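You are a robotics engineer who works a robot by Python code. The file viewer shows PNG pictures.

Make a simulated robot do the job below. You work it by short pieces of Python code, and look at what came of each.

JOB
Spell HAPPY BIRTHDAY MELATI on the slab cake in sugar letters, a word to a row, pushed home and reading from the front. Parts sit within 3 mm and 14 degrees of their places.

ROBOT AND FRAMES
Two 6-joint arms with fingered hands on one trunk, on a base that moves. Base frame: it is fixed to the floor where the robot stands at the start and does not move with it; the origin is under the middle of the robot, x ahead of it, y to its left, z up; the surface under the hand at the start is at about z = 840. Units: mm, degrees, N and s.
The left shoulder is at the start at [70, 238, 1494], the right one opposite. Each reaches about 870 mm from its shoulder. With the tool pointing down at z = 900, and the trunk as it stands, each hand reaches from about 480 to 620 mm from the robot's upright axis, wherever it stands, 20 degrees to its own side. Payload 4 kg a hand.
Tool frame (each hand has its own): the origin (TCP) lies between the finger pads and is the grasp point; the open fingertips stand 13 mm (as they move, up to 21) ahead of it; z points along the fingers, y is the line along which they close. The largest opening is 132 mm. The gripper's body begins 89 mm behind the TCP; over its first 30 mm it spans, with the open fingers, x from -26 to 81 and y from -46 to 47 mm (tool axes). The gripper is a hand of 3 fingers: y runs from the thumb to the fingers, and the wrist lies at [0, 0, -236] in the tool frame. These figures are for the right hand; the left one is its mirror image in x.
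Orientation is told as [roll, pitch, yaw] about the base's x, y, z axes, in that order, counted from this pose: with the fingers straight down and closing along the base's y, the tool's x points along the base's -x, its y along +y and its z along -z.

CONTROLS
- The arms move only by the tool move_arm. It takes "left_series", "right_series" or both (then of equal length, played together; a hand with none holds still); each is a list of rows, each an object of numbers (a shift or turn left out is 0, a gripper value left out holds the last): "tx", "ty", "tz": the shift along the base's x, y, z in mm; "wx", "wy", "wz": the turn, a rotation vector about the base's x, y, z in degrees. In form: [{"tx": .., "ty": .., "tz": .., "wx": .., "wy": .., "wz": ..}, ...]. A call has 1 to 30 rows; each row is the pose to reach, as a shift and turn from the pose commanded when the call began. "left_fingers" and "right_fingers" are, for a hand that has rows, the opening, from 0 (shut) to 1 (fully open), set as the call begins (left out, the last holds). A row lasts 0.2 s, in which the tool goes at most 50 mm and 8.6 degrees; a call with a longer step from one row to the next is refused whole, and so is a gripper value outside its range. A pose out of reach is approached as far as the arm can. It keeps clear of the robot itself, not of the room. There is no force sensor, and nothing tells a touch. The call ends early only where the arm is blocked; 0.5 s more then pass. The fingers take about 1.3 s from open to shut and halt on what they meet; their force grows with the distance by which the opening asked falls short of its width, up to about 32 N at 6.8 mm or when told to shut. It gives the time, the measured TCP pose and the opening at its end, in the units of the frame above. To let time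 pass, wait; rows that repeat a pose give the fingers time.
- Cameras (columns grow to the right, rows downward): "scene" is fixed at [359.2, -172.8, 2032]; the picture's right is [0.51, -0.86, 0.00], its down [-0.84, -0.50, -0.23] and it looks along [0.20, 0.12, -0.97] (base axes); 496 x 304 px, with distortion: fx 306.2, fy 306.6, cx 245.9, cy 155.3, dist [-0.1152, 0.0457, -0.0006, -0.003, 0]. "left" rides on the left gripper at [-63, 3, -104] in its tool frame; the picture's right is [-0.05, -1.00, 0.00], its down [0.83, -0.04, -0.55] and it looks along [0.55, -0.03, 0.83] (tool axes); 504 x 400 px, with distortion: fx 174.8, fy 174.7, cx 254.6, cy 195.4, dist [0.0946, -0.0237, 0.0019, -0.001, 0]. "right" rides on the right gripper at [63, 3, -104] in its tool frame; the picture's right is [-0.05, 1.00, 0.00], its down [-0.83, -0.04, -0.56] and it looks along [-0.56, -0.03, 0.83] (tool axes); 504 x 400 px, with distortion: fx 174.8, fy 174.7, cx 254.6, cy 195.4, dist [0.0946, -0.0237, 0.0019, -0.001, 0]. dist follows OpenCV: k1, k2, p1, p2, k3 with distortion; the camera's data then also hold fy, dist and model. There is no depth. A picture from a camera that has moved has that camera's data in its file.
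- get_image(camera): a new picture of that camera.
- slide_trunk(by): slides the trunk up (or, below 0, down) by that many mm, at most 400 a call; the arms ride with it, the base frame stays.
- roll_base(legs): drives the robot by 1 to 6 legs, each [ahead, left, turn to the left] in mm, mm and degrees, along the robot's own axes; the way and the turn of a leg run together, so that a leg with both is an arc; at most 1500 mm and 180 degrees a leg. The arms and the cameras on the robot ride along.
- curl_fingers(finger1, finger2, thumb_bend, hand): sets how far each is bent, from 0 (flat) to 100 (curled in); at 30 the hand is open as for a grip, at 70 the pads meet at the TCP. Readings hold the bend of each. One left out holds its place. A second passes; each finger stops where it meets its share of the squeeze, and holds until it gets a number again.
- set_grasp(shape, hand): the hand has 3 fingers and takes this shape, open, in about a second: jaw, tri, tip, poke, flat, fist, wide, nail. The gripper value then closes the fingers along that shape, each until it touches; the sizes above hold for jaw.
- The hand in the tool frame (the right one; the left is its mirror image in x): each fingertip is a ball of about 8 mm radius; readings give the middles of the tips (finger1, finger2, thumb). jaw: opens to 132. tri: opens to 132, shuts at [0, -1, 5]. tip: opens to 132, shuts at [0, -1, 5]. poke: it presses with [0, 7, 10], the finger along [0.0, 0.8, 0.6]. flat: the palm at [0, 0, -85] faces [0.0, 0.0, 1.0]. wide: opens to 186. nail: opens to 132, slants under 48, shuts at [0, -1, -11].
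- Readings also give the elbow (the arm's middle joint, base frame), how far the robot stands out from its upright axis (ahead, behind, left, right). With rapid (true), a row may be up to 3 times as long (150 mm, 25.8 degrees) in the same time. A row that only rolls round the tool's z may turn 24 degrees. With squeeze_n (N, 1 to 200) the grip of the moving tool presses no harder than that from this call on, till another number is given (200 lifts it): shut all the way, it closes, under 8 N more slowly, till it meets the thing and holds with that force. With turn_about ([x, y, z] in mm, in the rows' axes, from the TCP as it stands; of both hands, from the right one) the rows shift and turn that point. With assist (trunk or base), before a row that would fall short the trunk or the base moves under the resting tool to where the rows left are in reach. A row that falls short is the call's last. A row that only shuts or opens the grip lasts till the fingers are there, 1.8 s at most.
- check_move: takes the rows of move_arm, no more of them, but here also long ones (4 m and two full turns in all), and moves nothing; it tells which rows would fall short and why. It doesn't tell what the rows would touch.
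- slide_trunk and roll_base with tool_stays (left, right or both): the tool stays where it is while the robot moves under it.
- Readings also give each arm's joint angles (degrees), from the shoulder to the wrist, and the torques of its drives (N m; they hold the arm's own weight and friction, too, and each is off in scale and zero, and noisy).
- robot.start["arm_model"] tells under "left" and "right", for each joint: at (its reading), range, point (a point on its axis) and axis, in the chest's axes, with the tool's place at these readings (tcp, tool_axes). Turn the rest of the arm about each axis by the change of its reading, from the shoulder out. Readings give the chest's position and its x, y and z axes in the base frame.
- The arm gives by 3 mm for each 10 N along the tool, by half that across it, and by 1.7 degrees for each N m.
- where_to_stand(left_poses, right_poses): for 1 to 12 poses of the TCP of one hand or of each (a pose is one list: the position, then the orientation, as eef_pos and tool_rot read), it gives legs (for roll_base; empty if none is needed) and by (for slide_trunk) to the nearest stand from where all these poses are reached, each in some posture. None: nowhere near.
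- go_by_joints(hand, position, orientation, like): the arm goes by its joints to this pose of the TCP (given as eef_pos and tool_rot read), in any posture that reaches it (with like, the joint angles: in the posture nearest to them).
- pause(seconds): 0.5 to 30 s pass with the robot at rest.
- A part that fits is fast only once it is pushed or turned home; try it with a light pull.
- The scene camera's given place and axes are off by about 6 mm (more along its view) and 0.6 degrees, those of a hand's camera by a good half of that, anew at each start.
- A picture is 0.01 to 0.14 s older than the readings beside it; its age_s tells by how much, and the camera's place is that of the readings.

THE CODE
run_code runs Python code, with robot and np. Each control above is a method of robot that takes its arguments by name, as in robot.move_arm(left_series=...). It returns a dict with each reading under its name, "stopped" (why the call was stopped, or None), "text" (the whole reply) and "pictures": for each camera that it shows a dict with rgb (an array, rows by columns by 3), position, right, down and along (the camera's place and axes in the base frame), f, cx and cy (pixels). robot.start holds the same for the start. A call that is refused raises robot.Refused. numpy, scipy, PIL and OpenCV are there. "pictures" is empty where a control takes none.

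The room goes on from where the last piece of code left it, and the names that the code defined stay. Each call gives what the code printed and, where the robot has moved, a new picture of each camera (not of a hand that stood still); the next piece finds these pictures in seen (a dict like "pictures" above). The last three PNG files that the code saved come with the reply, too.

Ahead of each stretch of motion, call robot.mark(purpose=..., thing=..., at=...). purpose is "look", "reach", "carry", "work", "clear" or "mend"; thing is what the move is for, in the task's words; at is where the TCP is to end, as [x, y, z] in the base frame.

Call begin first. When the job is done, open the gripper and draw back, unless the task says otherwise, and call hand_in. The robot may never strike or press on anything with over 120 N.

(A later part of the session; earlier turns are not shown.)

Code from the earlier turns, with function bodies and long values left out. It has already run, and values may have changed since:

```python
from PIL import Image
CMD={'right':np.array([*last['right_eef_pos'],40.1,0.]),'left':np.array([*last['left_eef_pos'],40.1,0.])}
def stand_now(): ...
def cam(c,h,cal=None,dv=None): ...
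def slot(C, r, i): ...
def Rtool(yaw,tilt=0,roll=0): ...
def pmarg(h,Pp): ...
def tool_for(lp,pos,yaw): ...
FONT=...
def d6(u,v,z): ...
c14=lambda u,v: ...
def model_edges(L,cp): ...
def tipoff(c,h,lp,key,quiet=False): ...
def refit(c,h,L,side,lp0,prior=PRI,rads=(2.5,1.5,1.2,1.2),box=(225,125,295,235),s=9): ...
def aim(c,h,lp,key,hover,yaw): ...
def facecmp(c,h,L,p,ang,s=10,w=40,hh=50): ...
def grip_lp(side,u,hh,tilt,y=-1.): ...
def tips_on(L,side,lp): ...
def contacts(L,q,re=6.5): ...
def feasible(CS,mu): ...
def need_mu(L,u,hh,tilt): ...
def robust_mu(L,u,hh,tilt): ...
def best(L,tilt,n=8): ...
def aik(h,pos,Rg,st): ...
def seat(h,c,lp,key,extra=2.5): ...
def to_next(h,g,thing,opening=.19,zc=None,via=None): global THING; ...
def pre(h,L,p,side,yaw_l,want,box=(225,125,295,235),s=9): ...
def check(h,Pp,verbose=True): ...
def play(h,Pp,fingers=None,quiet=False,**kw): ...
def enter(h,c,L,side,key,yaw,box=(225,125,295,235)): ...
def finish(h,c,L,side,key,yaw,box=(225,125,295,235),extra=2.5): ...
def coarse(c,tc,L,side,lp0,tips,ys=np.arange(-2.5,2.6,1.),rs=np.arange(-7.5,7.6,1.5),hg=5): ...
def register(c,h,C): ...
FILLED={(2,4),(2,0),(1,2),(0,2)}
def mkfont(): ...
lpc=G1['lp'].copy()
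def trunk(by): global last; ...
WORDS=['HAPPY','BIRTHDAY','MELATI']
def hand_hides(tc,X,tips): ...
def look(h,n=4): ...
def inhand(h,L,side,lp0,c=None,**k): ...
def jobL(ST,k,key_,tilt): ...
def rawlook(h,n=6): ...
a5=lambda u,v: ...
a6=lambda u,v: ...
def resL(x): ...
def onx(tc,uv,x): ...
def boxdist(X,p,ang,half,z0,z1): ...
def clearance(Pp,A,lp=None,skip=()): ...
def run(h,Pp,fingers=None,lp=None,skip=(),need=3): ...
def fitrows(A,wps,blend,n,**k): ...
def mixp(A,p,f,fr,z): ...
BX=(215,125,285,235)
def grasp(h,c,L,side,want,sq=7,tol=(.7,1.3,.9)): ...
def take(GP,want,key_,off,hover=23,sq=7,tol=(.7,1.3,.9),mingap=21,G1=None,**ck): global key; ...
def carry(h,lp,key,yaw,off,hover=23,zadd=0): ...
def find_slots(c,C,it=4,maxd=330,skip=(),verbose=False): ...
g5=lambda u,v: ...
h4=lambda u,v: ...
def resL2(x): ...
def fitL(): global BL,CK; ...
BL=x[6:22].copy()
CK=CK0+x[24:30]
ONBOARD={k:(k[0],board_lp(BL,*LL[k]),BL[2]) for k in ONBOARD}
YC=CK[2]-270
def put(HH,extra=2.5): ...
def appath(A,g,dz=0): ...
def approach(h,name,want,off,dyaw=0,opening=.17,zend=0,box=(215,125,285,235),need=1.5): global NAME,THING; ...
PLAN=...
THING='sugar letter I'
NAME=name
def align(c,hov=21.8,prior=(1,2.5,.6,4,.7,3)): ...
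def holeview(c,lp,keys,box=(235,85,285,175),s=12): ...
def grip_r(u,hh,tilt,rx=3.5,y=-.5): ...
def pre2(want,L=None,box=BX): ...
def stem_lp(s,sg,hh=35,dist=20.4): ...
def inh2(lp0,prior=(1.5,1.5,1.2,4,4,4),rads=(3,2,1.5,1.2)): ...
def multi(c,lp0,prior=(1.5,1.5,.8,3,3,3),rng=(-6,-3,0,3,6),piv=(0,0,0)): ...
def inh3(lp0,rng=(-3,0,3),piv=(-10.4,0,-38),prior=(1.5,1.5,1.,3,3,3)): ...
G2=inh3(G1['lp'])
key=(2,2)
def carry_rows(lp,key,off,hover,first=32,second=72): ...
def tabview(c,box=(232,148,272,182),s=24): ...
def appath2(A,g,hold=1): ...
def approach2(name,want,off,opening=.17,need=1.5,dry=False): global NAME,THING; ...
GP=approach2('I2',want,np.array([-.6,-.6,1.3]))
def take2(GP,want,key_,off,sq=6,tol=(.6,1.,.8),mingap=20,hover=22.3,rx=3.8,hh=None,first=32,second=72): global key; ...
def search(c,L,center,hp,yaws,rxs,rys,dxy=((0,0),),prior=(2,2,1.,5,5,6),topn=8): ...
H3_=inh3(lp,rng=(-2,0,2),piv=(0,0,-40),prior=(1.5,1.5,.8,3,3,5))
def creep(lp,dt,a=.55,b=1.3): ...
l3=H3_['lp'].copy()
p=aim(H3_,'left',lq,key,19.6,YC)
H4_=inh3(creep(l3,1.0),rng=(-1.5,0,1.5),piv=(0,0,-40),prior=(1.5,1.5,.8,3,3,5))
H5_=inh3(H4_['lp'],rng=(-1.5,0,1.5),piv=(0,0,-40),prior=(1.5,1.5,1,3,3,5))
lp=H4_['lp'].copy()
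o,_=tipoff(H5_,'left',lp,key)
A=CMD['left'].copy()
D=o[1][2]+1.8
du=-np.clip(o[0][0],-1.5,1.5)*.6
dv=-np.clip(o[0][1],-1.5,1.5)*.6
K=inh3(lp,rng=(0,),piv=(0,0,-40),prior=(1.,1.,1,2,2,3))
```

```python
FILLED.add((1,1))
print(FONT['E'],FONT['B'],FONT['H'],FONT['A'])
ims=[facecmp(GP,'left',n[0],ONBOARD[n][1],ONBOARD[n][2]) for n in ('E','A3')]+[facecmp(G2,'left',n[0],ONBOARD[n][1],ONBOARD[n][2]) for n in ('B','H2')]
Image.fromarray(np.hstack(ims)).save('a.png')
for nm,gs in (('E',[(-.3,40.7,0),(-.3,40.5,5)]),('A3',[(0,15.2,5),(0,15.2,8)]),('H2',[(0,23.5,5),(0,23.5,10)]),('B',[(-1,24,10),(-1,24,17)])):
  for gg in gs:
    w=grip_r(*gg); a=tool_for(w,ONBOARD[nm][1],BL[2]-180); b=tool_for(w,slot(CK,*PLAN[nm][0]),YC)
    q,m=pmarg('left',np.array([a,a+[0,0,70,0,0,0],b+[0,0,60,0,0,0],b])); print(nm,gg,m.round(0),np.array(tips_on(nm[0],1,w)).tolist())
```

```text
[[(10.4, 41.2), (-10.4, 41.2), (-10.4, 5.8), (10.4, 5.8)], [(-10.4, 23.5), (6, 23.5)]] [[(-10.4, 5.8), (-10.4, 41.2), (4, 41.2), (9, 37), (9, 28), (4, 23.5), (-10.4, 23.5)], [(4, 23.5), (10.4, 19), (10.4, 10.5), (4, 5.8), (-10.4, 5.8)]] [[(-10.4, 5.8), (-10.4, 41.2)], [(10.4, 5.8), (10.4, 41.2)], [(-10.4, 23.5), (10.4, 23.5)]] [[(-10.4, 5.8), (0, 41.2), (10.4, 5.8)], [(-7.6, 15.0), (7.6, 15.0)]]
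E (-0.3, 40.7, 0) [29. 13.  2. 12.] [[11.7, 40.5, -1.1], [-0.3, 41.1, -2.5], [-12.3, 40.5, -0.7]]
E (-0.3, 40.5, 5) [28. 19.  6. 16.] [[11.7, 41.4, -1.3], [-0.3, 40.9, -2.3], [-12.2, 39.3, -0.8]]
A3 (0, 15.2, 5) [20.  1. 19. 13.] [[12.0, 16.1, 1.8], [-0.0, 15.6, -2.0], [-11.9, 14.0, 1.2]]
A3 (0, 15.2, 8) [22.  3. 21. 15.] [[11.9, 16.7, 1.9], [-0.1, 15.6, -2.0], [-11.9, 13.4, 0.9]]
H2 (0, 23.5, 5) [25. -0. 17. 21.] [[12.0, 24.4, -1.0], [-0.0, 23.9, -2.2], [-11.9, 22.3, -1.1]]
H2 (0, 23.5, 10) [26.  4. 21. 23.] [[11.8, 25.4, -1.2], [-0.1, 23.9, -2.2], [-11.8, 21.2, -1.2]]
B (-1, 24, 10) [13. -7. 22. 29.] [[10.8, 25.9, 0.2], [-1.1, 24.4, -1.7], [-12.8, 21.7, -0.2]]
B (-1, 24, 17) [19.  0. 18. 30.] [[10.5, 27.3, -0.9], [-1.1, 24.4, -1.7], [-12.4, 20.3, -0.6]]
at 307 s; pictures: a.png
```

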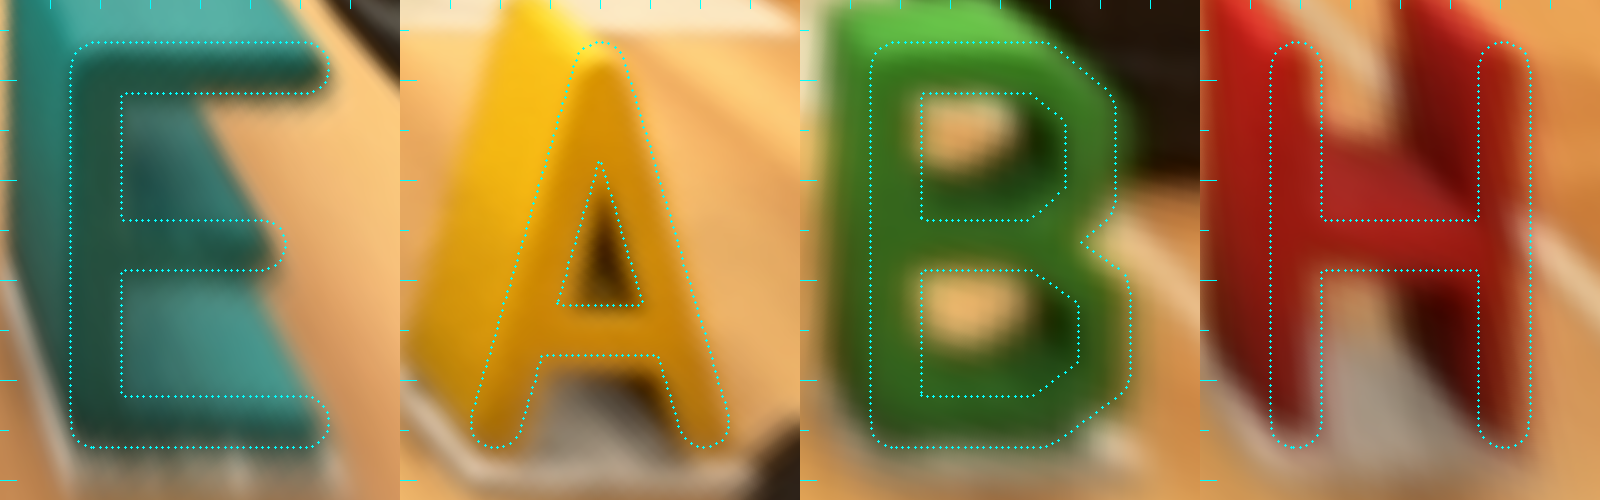

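```python
def appath2(A,g,hold=1):
    zc=CK[3]+44+13+10; w0=mixp(A,g,0,0,max(zc,A[2]+22)); w0[4:]=A[4:]*.7+g[4:]*.3
    w1=mixp(A,g,.25,.2,zc+5); w1[4:]=A[4:]*.4+g[4:]*.6; w2=mixp(A,g,.75,.7,zc); w2[4:]=g[4:]
    return np.vstack([A]*hold+[fitrows(A,[w0,w1,w2,mixp(A,g,1,.95,BL[3]+44+13+22),mixp(A,g,1,1,BL[3]+44+13+6),g],[8,40,40,15,5],30-hold,v_start=12)])
want=grip_r(-.8,40.2,5,y=-.7); print(want.round(1))
GP=approach2('E',want,np.array([-1.8,0,.8]))
```

```text
[-2.7 -3.1 44.6  3.5 -5.  -0.2]
rows 30 clear [(12.0, (1, 2)), (28.0, (2, 0))] margin 5.0 q2 13.0 q7 -149.0
t=314.5 n=30 cmd=[803.3 316.6 913.5 -95.4   5.   -3.5] err=[-1.1  0.1  3. ] rot=[ 0.03  0.3  -0.12] w=23.8 chestz=1462.0 stop=None
want [-2.7 -3.1 44.6  3.5 -5.  -0.2] by arm [-2.6 -4.4 45.8  3.2 -5.  -0.3] fit [-2.2 -4.2 46.1  3.3 -5.2 -0.3] 71 0.23 err [-0.4 -0.4  2. ]
tips on [[10.3, 42.5, -1.3], [-1.7, 42.0, -1.8], [-13.6, 40.4, 0.6]]
at 315 s; pictures: scene, left, a.png
```

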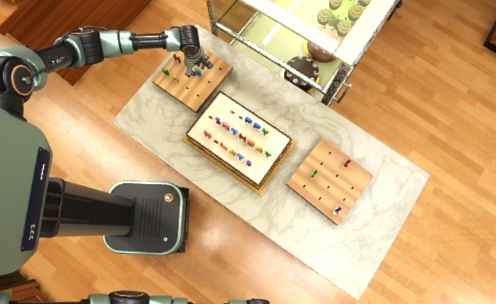

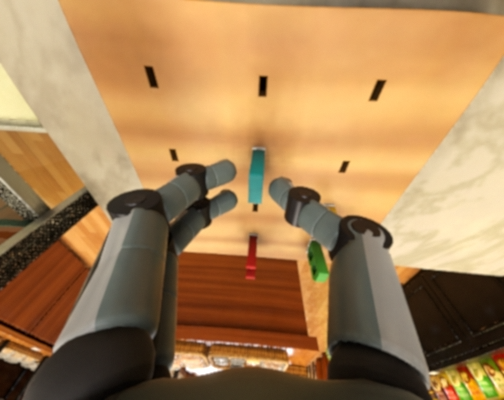

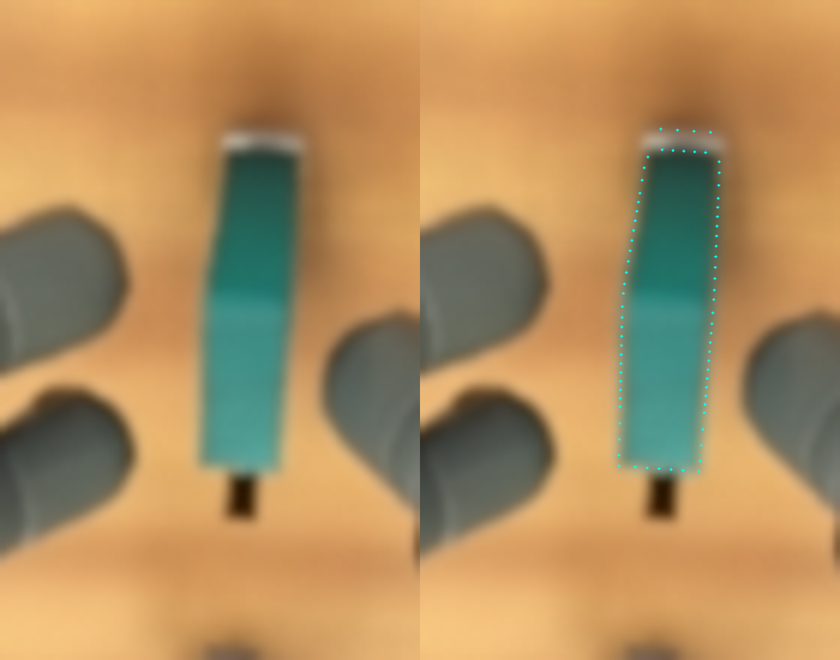

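```python
def settle(GP,want,gain=(.6,.7,1.)):
    lp=GP['lp'].copy(); lp[[0,2]]=.65*lp[[0,2]]+.35*GP['lp0'][[0,2]]; d=(lp[:3]-want[:3])*gain
    A=CMD['left'].copy(); A[:3]+=cam(GP,'left')['Rtool']@d; play('left',[A],quiet=True); return pre2(want)
GP=settle(GP,want); d=GP['lp'][:3]-want[:3]; print(d.round(1))
if (abs(d)<[1,1.5,1]).all():
    G1=grasp('left',GP,'E',1,GP['lp'].copy(),6); Image.fromarray(np.hstack([G1['raw'],G1['im']])).resize((840,660)).save('a.png')
```

```text
want [-2.7 -3.1 44.6  3.5 -5.  -0.2] by arm [-2.2 -2.6 45.   3.2 -5.  -0.3] fit [-2.3 -3.  45.2  3.  -5.4 -0.3] 72 0.25 err [-1.6 -0.9  2.5]
tips on [[10.4, 41.7, -2.1], [-1.6, 41.2, -2.5], [-13.5, 39.4, 0.5]]
[0.4 0.2 0.6]
in hand [-2.4 -3.1 44.7  3.9 -5.5  0.8] 54 0.27 w 6.6 err [-1.6 -0.6  2.4]
tips on [[10.5, 41.2, -2.5], [-1.5, 40.7, -2.1], [-13.4, 38.9, 0.4]] gap 23.8 [[-12.0, 10.3, 5.7], [11.6, 12.1, 5.2], [-0.4, -12.6, 5.1]]
at 317 s; pictures: scene, left, a.png
```

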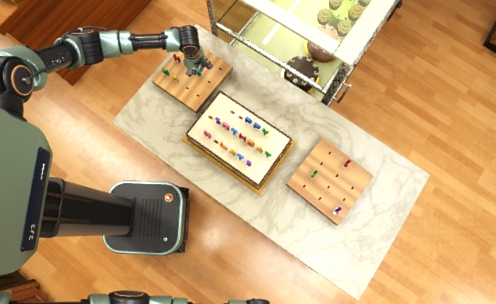

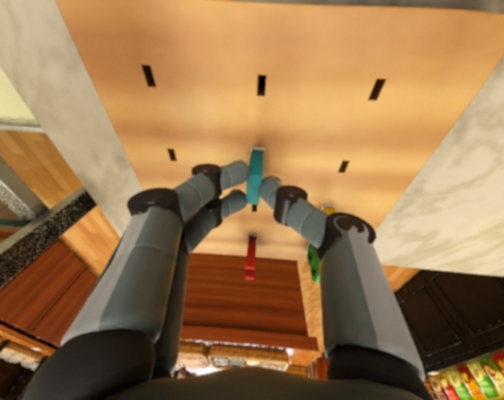

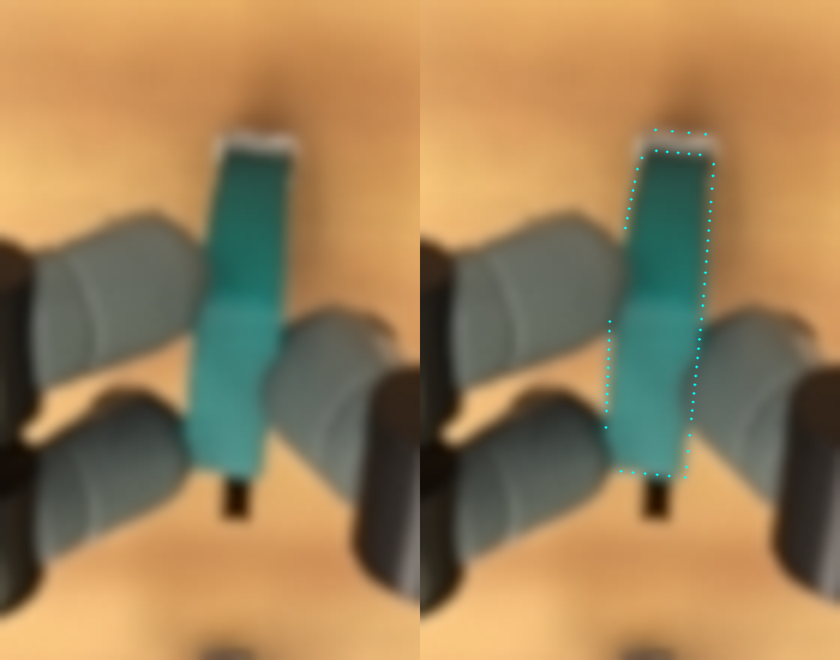

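```python
def bring(G1,key_,off,hover=22.3,rx=4.0,first=32,second=72,need=3,dry=False):
    global key,lpc
    L=NAME[0]; key=key_; assert WORDS[key[0]][key[1]]==L and key not in FILLED
    lpc=G1['lp'].copy(); lpc[1]=-.6-np.sin(np.radians(rx))*(lpc[2]-4.6); lpc[3]=rx; lpc[4]=want[4]; lpc[5]=want[5]
    Pp=carry_rows(lpc,key,np.array(off,float),hover,first,second)
    if dry: print(np.c_[Pp,pmarg('left',Pp)[1]].round(0),clearance(Pp,CMD['left'],lpc,(NAME,)),check('left',Pp,False)['text'][:200]); return
    ONBOARD.pop(NAME,None); robot.mark(purpose='carry',thing=THING,at=(Pp[-1,:3]-[0,0,hover]).round(0).tolist())
    run('left',Pp,lp=lpc,need=need)
    HH=inhand('left',L,1,lpc,prior=(1,2.5,.7,4,1.2,3),box=BX); register(HH,'left',CK); tipoff(HH,'left',HH['lp'],key)
    Image.fromarray(np.hstack([HH['raw'],HH['im']])).resize((840,660)).save('a.png'); return HH
HH=bring(G1,(2,1),[-2.0,-.6,2.2])
```

```text
rows 28 clear [(7.0, (2, 0)), (9.0, (2, 2))] margin 6.0 q2 11.0 q7 -122.0
t=323.8 n=28 cmd=[ 585.7   93.1  974.9 -274.9    5.    -4. ] err=[-0.4 -1.1  2.1] rot=[-0.1   0.    0.28] w=4.2 chestz=1462.0 stop=None
in hand [-2.7 -3.  44.7  3.8 -5.5  1.7] 52 0.28 w 4.2 err [-0.6 -1.4  1.9]
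slots 3 dv [-0.7  0.8  1.  -0.  -0.  -0. ] max 0.15
top [ 0.5  0.1 67. ] foot [ 0.4  0.3 23. ] tip [0.3 0.4 5. ] yaw -1.6
at 324 s; pictures: scene, left, a.png
```

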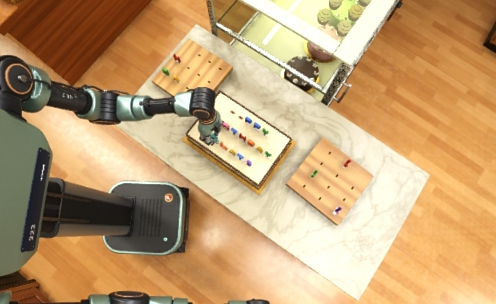

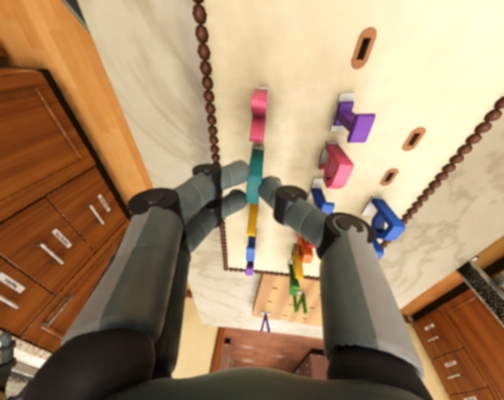

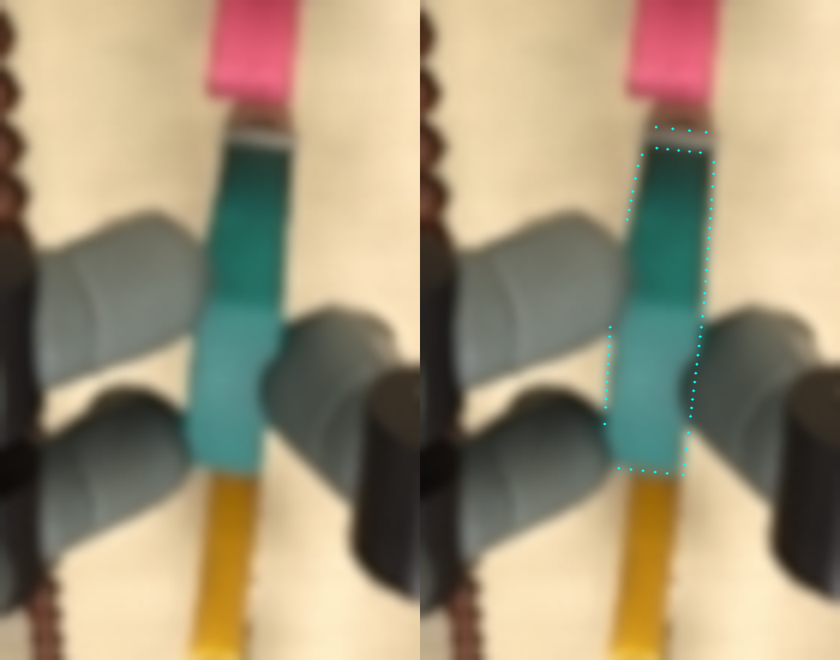

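```python
def dip(c,depth=2.6,gain=.8,dyaw=True):
    o,yw=tipoff(c,'left',c['lp'],key,quiet=True); A=CMD['left'].copy(); D=o[2][2]+depth; lat=d6(-o[2][0]*gain,-o[2][1]*gain,0)
    if dyaw: lat[3]=-np.clip(yw,-2,2)*.6
    robot.mark(purpose='work',thing=THING,at=(A[:3]+lat[:3]-[0,0,o[1][2]]).round(0).tolist())
    zs=[z for z in (o[2][2]-2.2,o[2][2]+.2) if z>.8] or [.3]
    if o[2][2]<3.2: zs=[.3,o[2][2]+.2]
    play('left',[A+lat+d6(0,0,-z) for z in zs+[D]])
    k=inhand('left',NAME[0],1,c['lp'],prior=(.7,2.5,1.5,4,1,3),box=BX); register(k,'left',CK); o2,_=tipoff(k,'left',k['lp'],key)
    dz=cam(k,'left')['ptool'][2]-k['cmd'][2]-(cam(c,'left')['ptool'][2]-c['cmd'][2])
    k['ok']=o2[2][2]<-1.5 and dz<1.3 and abs(k['lp'][3]-c['lp'][3])<3 and k['lp'][2]>c['lp'][2]-.8; print('entered' if k['ok'] else 'UNSURE','dz',round(dz,1))
    Image.fromarray(np.hstack([k['raw'],k['im']])).resize((840,660)).save('a.png'); return k
def home(k,extra=2.):
    seat('left',k,k['lp'],key,extra)
    k2=inhand('left',NAME[0],1,k['lp']-[0,0,.5,0,0,0],prior=(.7,2.5,1.5,4,1,3),box=BX); register(k2,'left',CK); o,_=tipoff(k2,'left',k2['lp'],key)
    Image.fromarray(np.hstack([k2['raw'],k2['im']])).resize((840,660)).save('a.png')
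    if o[1][2]<1: FILLED.add(key); print('home')
    return k2
k=dip(HH)
if k['ok']: K=home(k)
```

```text
t=324.7 n=3 cmd=[ 585.4   92.8  967.3 -273.9    5.    -4. ] err=[-1.5 -0.8  2.9] rot=[-0. -0. -0.] w=5.0 chestz=1462.0 stop=None
in hand [-2.4 -3.  44.8  3.9 -5.9  1. ] 50 0.17 w 5.0 err [-1.3 -0.8  2.5]
slots 3 dv [-0.6  0.7  0.3 -0.  -0.   0. ] max 0.13
top [-0.5 -0.4 59.2] foot [-0.5  0.2 15.2] tip [-0.6  0.5 -2.8] yaw -0.2
entered dz -0.2
t=326.0 n=5 cmd=[ 585.4   92.8  950.2 -273.9    5.    -4. ] err=[-1.9 -2.   2.2] rot=[-0. -0. -0.] w=5.1 chestz=1461.7 stop=None
in hand [-2.2 -3.3 44.3  4.3 -6.1  0.9] 38 0.11 w 5.1 err [-2.  -1.9  2.9]
slots 3 dv [-0.3  1.4  1.3 -0.  -0.   0. ] max 0.17
top [-0.8 -1.2 44. ] foot [-0.5 -0.4 -0. ] tip [ -0.3  -0.1 -18. ] yaw -0.1
home
at 326 s; pictures: scene, left, a.png
```

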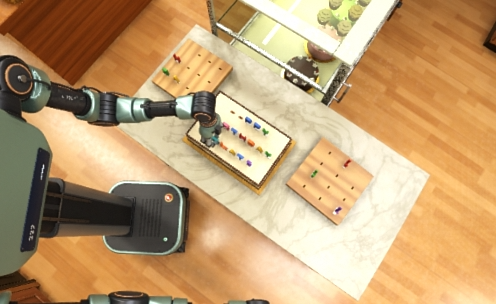

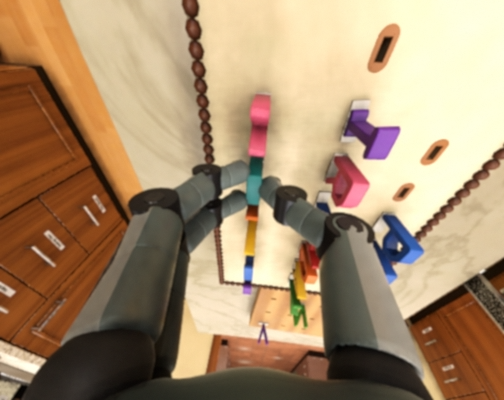

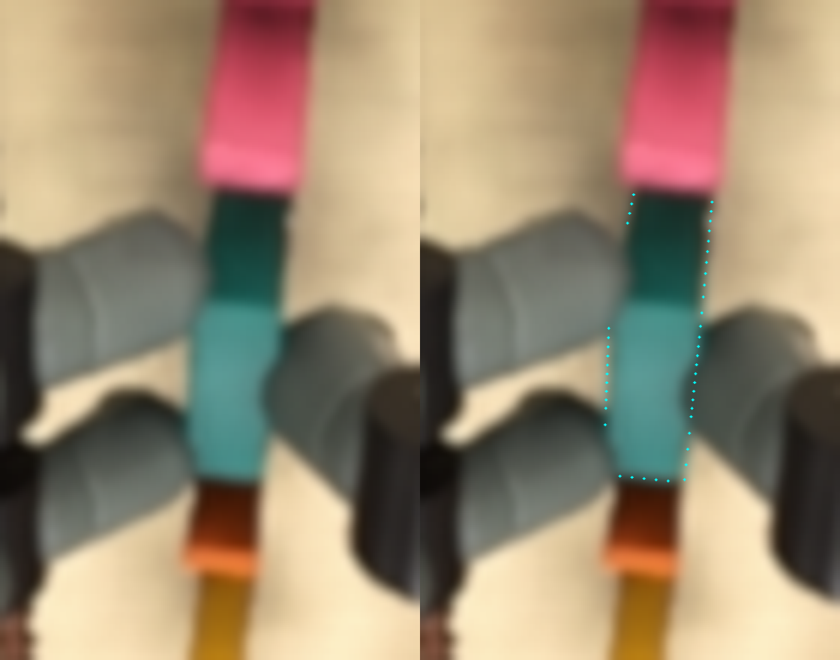

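```python
want=grip_r(0,15.0,7,y=-.6); approach2('A3',want,np.array([-1.8,0,1.5]),dry=True)
for dz in (0,20,35):
  st=np.array(stand_now()); st[3]+=dz; print('dz',dz)
  for nm,gs in (('A3',[(0,15,7)]),('H2',[(0,23.3,5),(0,23.3,8)]),('B',[(-1,24,12),(-1,24,17)])):
    for gg in gs:
      w=grip_r(*gg); a=tool_for(w,ONBOARD[nm][1],BL[2]-180); b=tool_for(w,slot(CK,*PLAN[nm][0]),YC); Pp=np.array([a,a+[0,0,70,0,0,0],b+[0,0,60,0,0,0],b])
      q,m=aik('left',Pp[:,:3].copy(),np.array([Rtool(*p[3:]) for p in Pp]),np.tile(st,(len(Pp),1))); print(' ',nm,gg,m.round(0))
```

```text
[[ 585.   93.  950. -274.    5.   -4.   17.]
 [ 585.   93.  959. -274.    5.   -4.   15.]
 [ 586.   94.  977. -273.    6.   -4.   13.]
 [ 591.  104.  978. -268.    6.   -4.   14.]
 [ 598.  118.  979. -262.    6.   -4.   14.]
 [ 606.  134.  980. -254.    6.   -4.   16.]
 [ 615.  150.  981. -246.    6.   -4.   18.]
 [ 623.  165.  982. -238.    6.   -4.   20.]
 [ 630.  179.  981. -229.    6.   -4.   20.]
 [ 636.  192.  981. -221.    6.   -4.   18.]
 [ 643.  205.  981. -213.    6.   -4.   16.]
 [ 650.  218.  980. -205.    6.   -4.   14.]
 [ 657.  231.  980. -197.    7.   -4.   13.]
 [ 663.  244.  979. -189.    7.   -4.   11.]
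 [ 670.  257.  979. -181.    7.   -4.   10.]
 [ 677.  270.  978. -173.    7.   -4.    9.]
 [ 684.  283.  978. -165.    7.   -4.    7.]
 [ 690.  296.  977. -157.    7.   -4.    6.]
 [ 697.  309.  976. -149.    7.   -4.    5.]
 [ 704.  322.  972. -140.    7.   -4.    5.]
 [ 710.  335.  966. -132.    7.   -4.    5.]
 [ 717.  348.  961. -124.    7.   -4.    5.]
 [ 724.  361.  956. -116.    7.   -4.    4.]
 [ 730.  374.  951. -108.    7.   -4.    5.]
 [ 734.  380.  943. -101.    7.   -4.    6.]
 [ 734.  380.  933.  -96.    7.   -4.    9.]
 [ 734.  380.  910.  -95.    7.   -4.   16.]
 [ 734.  380.  895.  -95.    7.   -4.   20.]
 [ 734.  380.  888.  -95.    7.   -4.   23.]] [(np.float64(4.0), (2, 0)), (np.float64(7.0), (2, 2))]
dz 0
  A3 (0, 15, 7) [22.  3. 21. 13.]
  H2 (0, 23.3, 5) [26.  0. 17. 20.]
  H2 (0, 23.3, 8) [26.  3. 19. 22.]
  B (-1, 24, 12) [15. -4. 22. 31.]
  B (-1, 24, 17) [20.  0. 18. 31.]
dz 20
  A3 (0, 15, 7) [29.  8. 20. 10.]
  H2 (0, 23.3, 5) [22.  7. 20. 16.]
  H2 (0, 23.3, 8) [22.  9. 22. 18.]
  B (-1, 24, 12) [21.  1. 25. 34.]
  B (-1, 24, 17) [26.  5. 22. 36.]
dz 35
  A3 (0, 15, 7) [34. 12. 17.  7.]
  H2 (0, 23.3, 5) [19. 12. 22. 14.]
  H2 (0, 23.3, 8) [19. 14. 25. 15.]
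  B (-1, 24, 12) [27.  4. 28. 36.]
  B (-1, 24, 17) [32.  9. 25. 40.]
at 326 s; pictures: none, as the robot has not moved
```

```python
GP=approach2('A3',want,np.array([-1.8,0,1.5])); print((GP['lp']-want).round(1))
```

```text
rows 29 clear [(4.0, (2, 0)), (7.0, (2, 2))] margin 4.0 q2 10.0 q7 -122.0
t=333.1 n=29 cmd=[733.7 380.1 887.6 -95.4   7.   -3.5] err=[-1.3 -1.5  2.1] rot=[0.11 0.09 0.06] w=21.1 chestz=1462.1 stop=None
want [-1.8 -1.5 19.5  3.5 -7.  -0.2] by arm [-0.7 -2.  19.8  3.4 -7.1 -0.2] fit [-0.5 -2.1 19.4  3.4 -7.3 -0.4] 71 0.14 err [-1.4 -1.3  1.8]
tips on [[10.5, 16.2, 0.4], [-1.5, 15.3, -2.3], [-13.3, 13.1, 2.3]]
[ 1.4 -0.6 -0.  -0.1 -0.3 -0.2]
at 333 s; pictures: scene, left, a.png
```

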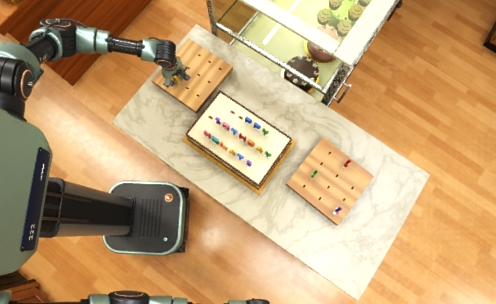

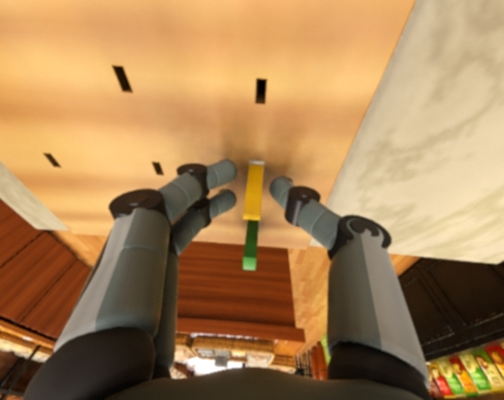

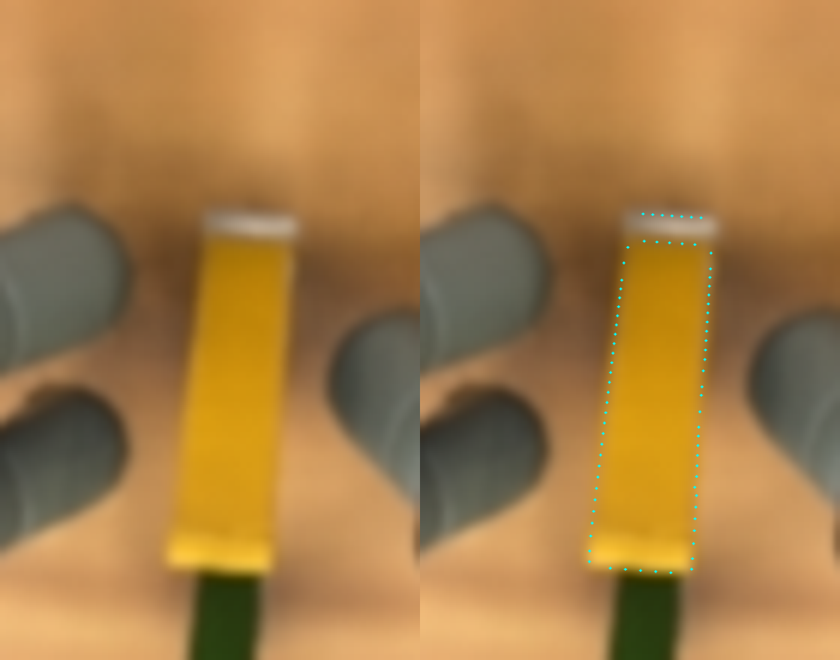

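```python
GP=settle(GP,want,gain=(.7,.5,1)); d=GP['lp'][:3]-want[:3]; print(d.round(1))
if (abs(d)<[1.,1.5,1]).all():
    G1=grasp('left',GP,'A',1,GP['lp'].copy(),6)
    if 21<G1['gap']<26:
        robot.mark(purpose='carry',thing=THING,at=(slot(CK,0,1)+[0,0,19]).round(0).tolist())
        trunk(24)
        G2=inhand('left','A',1,G1['lp'],prior=(1,2.5,1,4,1.2,3),box=BX); print(tips_on('A',1,G2['lp']))
        Image.fromarray(np.hstack([G1['im'],G2['raw'],G2['im']])).resize((1260,660)).save('a.png')
```

```text
want [-1.8 -1.5 19.5  3.5 -7.  -0.2] by arm [-1.  -1.1 19.3  3.5 -7.1 -0.2] fit [-1.1 -1.1 19.4  3.3 -7.  -0.1] 70 0.15 err [-2.1 -1.7  1.2]
tips on [[11.2, 16.1, 1.1], [-0.8, 15.3, -2.3], [-12.6, 13.2, 1.6]]
[ 0.7  0.4 -0.1]
in hand [-1.7 -1.9 18.5  5.5 -7.4  0.4] 66 0.16 w 4.5 err [-2.3 -1.6  1.2]
tips on [[11.8, 15.4, 1.5], [-0.1, 14.5, -2.1], [-12.0, 12.4, 0.8]] gap 23.4 [[-13.0, 11.0, 5.4], [12.2, 11.3, 5.0], [0.5, -12.2, 5.4]]
t 336.3 stopped None base [110.1, 380.3, -61.0] chest [115.3, 375.8, 1483.4]
left [732.0, 379.6, 913.2] [3.5, 7.1, -95.4] w 4.6 q [-20.6, 50.4, 0.0, 88.7, 43.5, -72.3, 56.8]
right [68.9, -258.3, 1015.3] [-5.1, -34.0, 167.4] w 24.6 q [48.8, 2.5, 0.0, 31.4, -21.1, -105.9, 39.7]
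in hand [-2.2 -1.5 18.6  5.4 -8.2  1.2] 57 0.2 w 4.6 err [-2.1 -1.5  0.9]
[(np.float64(12.1), np.float64(15.7), 1.8), (np.float64(0.1), np.float64(14.6), -2.2), (np.float64(-11.7), np.float64(12.3), 0.5)]
at 336 s; pictures: scene, right, left, a.png
```

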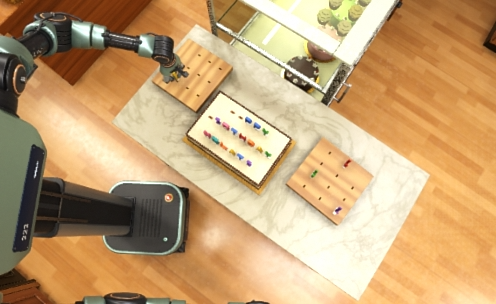

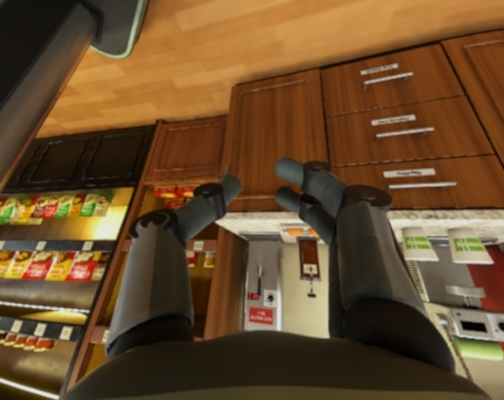

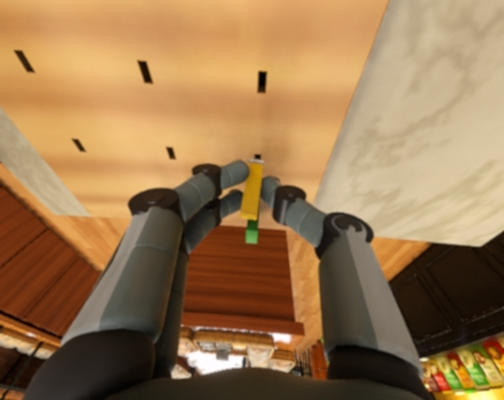

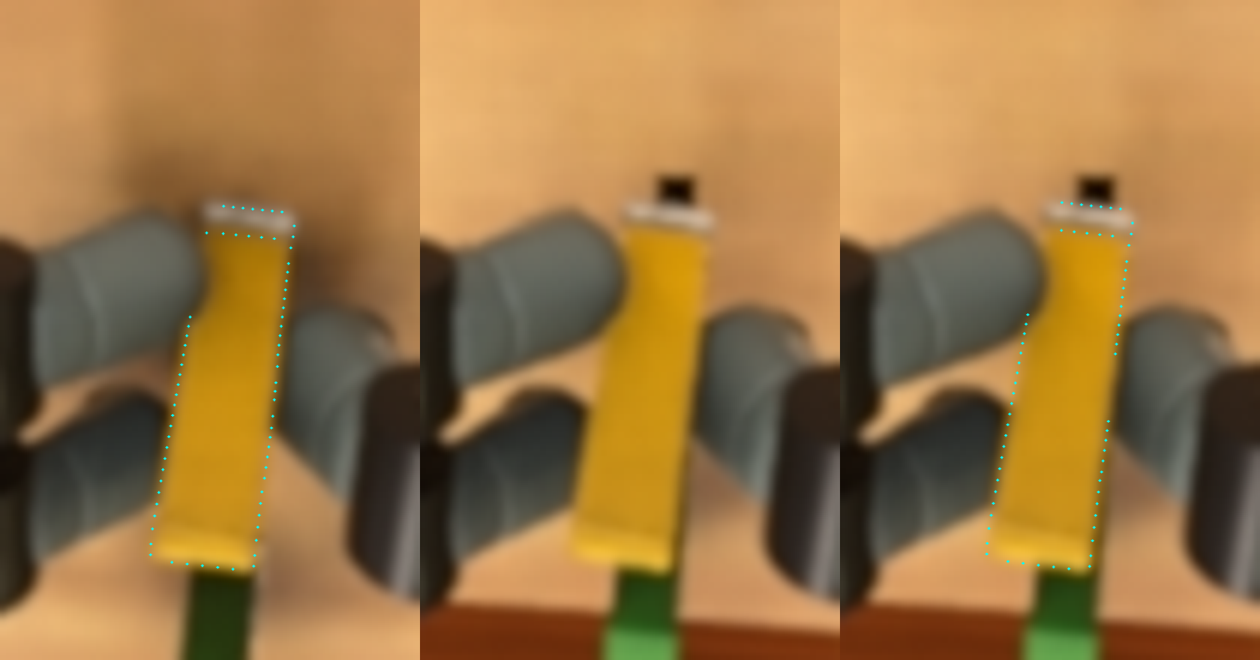

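```python
want=G2['lp'].copy(); want[5]=.4; want[4]=-7.8
HH=bring(G2,(0,1),[-2.2,-.4,1.8],rx=5.2,first=18,second=50)
```

```text
rows 27 clear [(5.0, (0, 2)), (22.0, 'B')] margin 6.0 q2 19.0 q7 -135.0
t=342.1 n=27 cmd=[ 715.9   61.5  949.3 -274.1    7.8   -5.3] err=[-0.6 -1.8  2.3] rot=[-0.33  0.06 -0.06] w=4.6 chestz=1483.2 stop=None
in hand [-2.3 -1.5 18.5  5.1 -7.9  1.3] 56 0.25 w 4.6 err [-1.  -2.   1.1]
slots 1 dv [-0.1 -0.2  0.1 -0.   0.   0. ] max 0.01
top [ 1.  -1.5 65.8] foot [ 0.9 -1.7 21.8] tip [ 0.9 -1.8  3.8] yaw -1.0
at 342 s; pictures: scene, left, a.png
```

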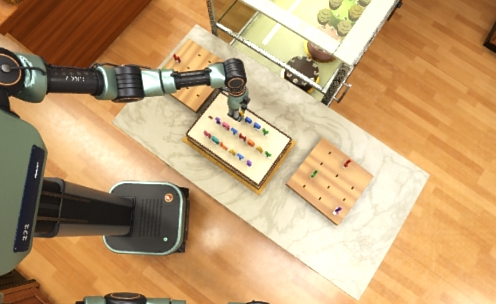

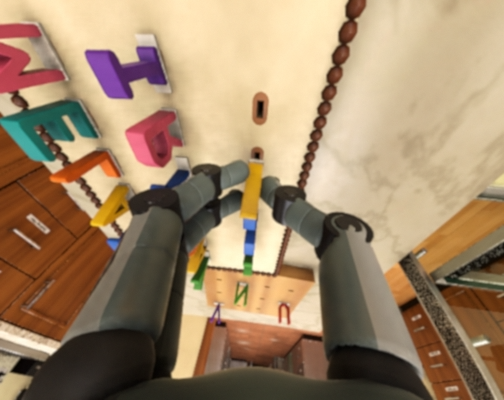

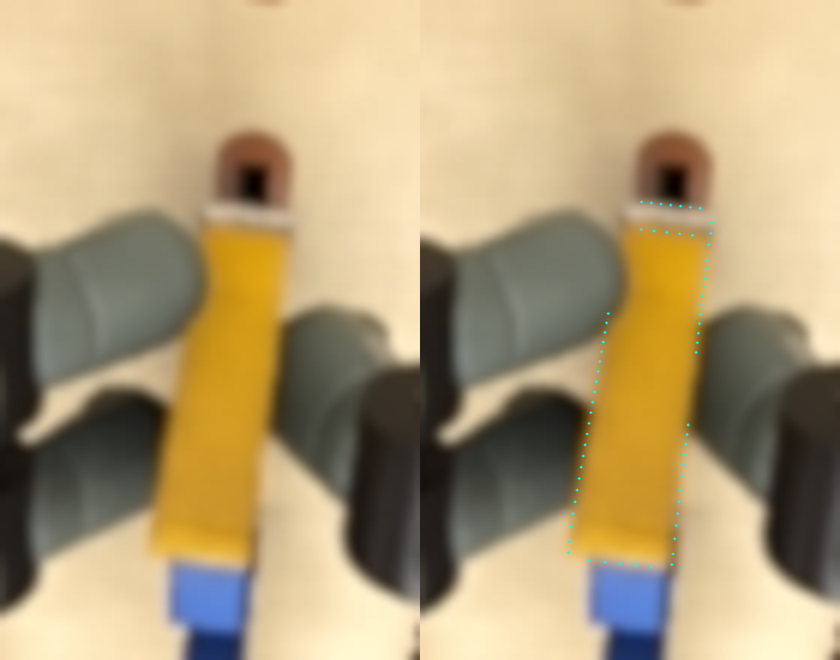

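```python
def near(c,tgt=(0,.2),z=1.6,gain=.9):
    o,yw=tipoff(c,'left',c['lp'],key,quiet=True); A=CMD['left'].copy(); lat=d6((tgt[0]-o[2][0])*gain,(tgt[1]-o[2][1])*gain,0); lat[3]=-np.clip(yw,-3,3)*.6; D=max(o[2][2]-z,0)
    play('left',[A+lat+d6(0,0,-D*.4),A+lat+d6(0,0,-D)])
    k=inhand('left',NAME[0],1,c['lp'],prior=(.7,2.5,.6,4,.8,3),box=BX); register(k,'left',CK); o2,_=tipoff(k,'left',k['lp'],key); k['o']=o2
    Image.fromarray(np.hstack([k['raw'],k['im']])).resize((840,660)).save('a.png'); return k
H2_=near(HH)
if np.abs(H2_['o'][2][:2]).max()<1.3:
    k=dip(H2_)
    if k['ok']: K=home(k,1.6)
```

```text
t=342.8 n=2 cmd=[ 715.3   63.4  947.1 -273.6    7.8   -5.3] err=[-1.  -2.8  1.8] rot=[-0.32  0.16  0.05] w=5.1 chestz=1483.2 stop=None
in hand [-2.1 -1.2 18.6  4.2 -7.2  1. ] 56 0.24 w 5.1 err [-0.7 -2.5  1.1]
slots 1 dv [-0.7  0.5 -0.1  0.   0.   0. ] max 0.04
top [ 0.2  0.8 63.4] foot [-0.6  0.  19.4] tip [-1.  -0.3  1.4] yaw 0.0
t=343.9 n=3 cmd=[ 716.1   63.5  943.1 -273.6    7.8   -5.3] err=[-1.6 -1.2  1.4] rot=[-0.32  0.16 -0.05] w=5.4 chestz=1483.1 stop=None
in hand [-1.8 -1.7 18.6  5.4 -7.1  1. ] 64 0.23 w 5.4 err [-1.4 -1.7  1.1]
slots 1 dv [-0.2  0.2 -0.   0.   0.   0. ] max 0.01
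top [ 0.3  1.3 59.4] foot [ 0.4  0.5 15.4] tip [ 0.5  0.1 -2.6] yaw 0.0
entered dz 0.0
t=345.2 n=5 cmd=[ 716.1   63.5  926.1 -273.6    7.8   -5.3] err=[-1.3 -1.4  1.6] rot=[-0.32  0.16 -0.05] w=4.6 chestz=1482.7 stop=None
in hand [-1.2 -1.4 18.   6.1 -7.2  1.9] 59 0.14 w 4.6 err [-0.8 -2.1  1.6]
slots 1 dv [-0.3  0.3 -0.1  0.   0.   0. ] max 0.02
top [ 0.2  0.5 43.6] foot [ 0.8 -0.2 -0.4] tip [  1.1  -0.5 -18.4] yaw -0.9
home
at 345 s; pictures: scene, left, a.png
```

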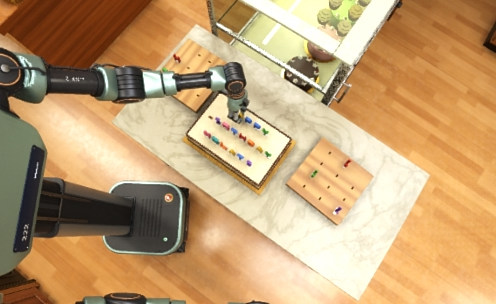

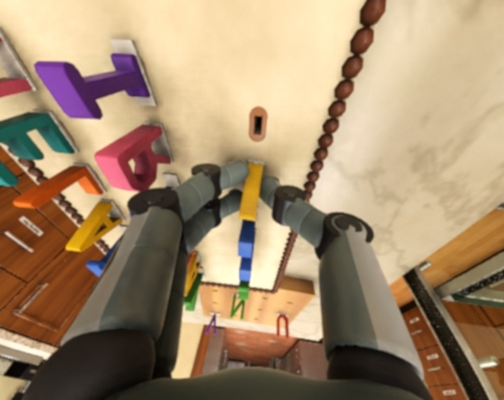

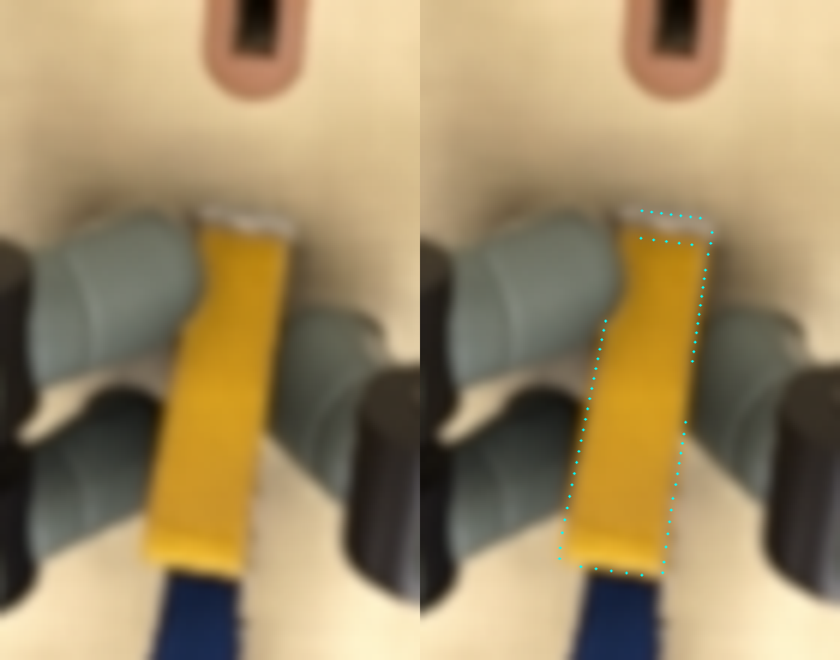

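```python
REG=[H3_,H4_,H5_]
want=grip_r(0,23.2,6,y=-.6)
GP=approach2('H2',want,np.array([-1.6,-1.0,1.6])); print((GP['lp']-want).round(1))
```

```text
rows 29 clear [(7.0, (0, 2)), (10.0, 'piping')] margin 9.0 q2 18.0 q7 -137.0
t=352.3 n=29 cmd=[813.7 429.7 895.7 -95.4   6.   -3.5] err=[-2.2 -1.4  1.1] rot=[0.12 0.19 0.07] w=20.5 chestz=1483.6 stop=None
want [-2.4 -2.  27.6  3.5 -6.  -0.2] by arm [-1.5 -1.5 27.2  3.3 -6.1 -0.1] fit [-1.3 -1.4 27.1  2.9 -6.3  0. ] 73 0.29 err [-2.1 -1.9  1. ]
tips on [[10.7, 23.7, -2.3], [-1.3, 23.0, -2.1], [-13.1, 21.0, 0.1]]
[ 1.1  0.6 -0.5 -0.6 -0.3  0.2]
at 352 s; pictures: scene, left, a.png
```

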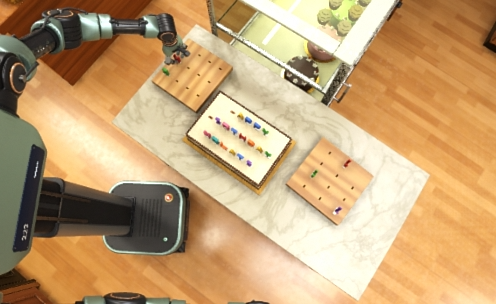

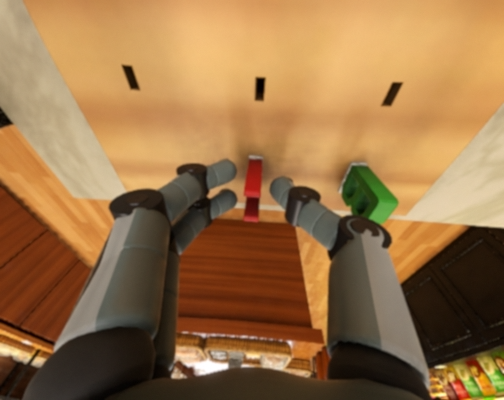

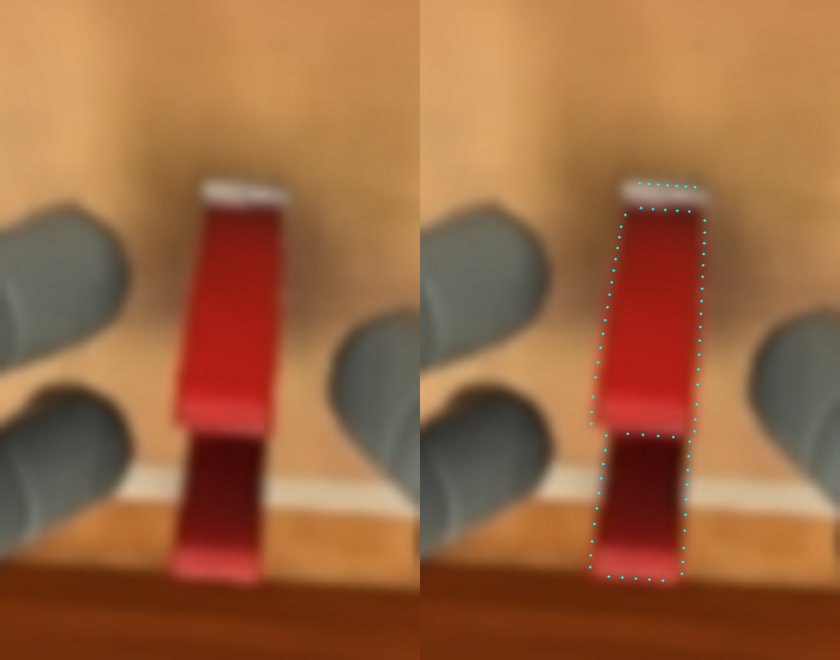

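```python
G1=grasp('left',GP,'H',1,GP['lp'].copy(),6); Image.fromarray(np.hstack([G1['raw'],G1['im']])).resize((840,660)).save('b.png')
if 21<G1['gap']<26 and np.array(tips_on('H',1,G1['lp']))[:,2].max()<1:
    HH=bring(G1,(0,0),[-1.4,-1.7,1.5],hover=22.3,rx=4.2)
```

```text
in hand [-1.2 -1.5 26.3  2.5 -6.3  0.5] 68 0.25 w 6.5 err [-2.  -1.8  1.1]
tips on [[10.7, 22.8, -2.3], [-1.3, 22.1, -1.2], [-13.1, 20.2, 0.1]] gap 22.5 [[-12.7, 11.4, 5.5], [12.5, 10.2, 5.7], [0.3, -11.7, 3.6]]
rows 28 clear [(8.0, (0, 1)), (20.0, 'B')] margin 3.0 q2 22.0 q7 -134.0
t=359.5 n=28 cmd=[ 718.4  102.   957.1 -274.9    6.    -4.2] err=[-3.  -1.1 -0.2] rot=[-0.3   0.02 -0.13] w=4.9 chestz=1483.7 stop=None
in hand [-1.8 -2.3 26.4  4.3 -7.4 -1.1] 67 0.24 w 4.9 err [-2.6 -0.9 -0.4]
slots 1 dv [-0.1  0.2  0.   0.   0.  -0. ] max 0.01
top [-1.2  0.6 64.2] foot [-1.2  1.4 20.2] tip [-1.2  1.8  2.3] yaw 0.7
at 359 s; pictures: scene, left, b.png, a.png
```

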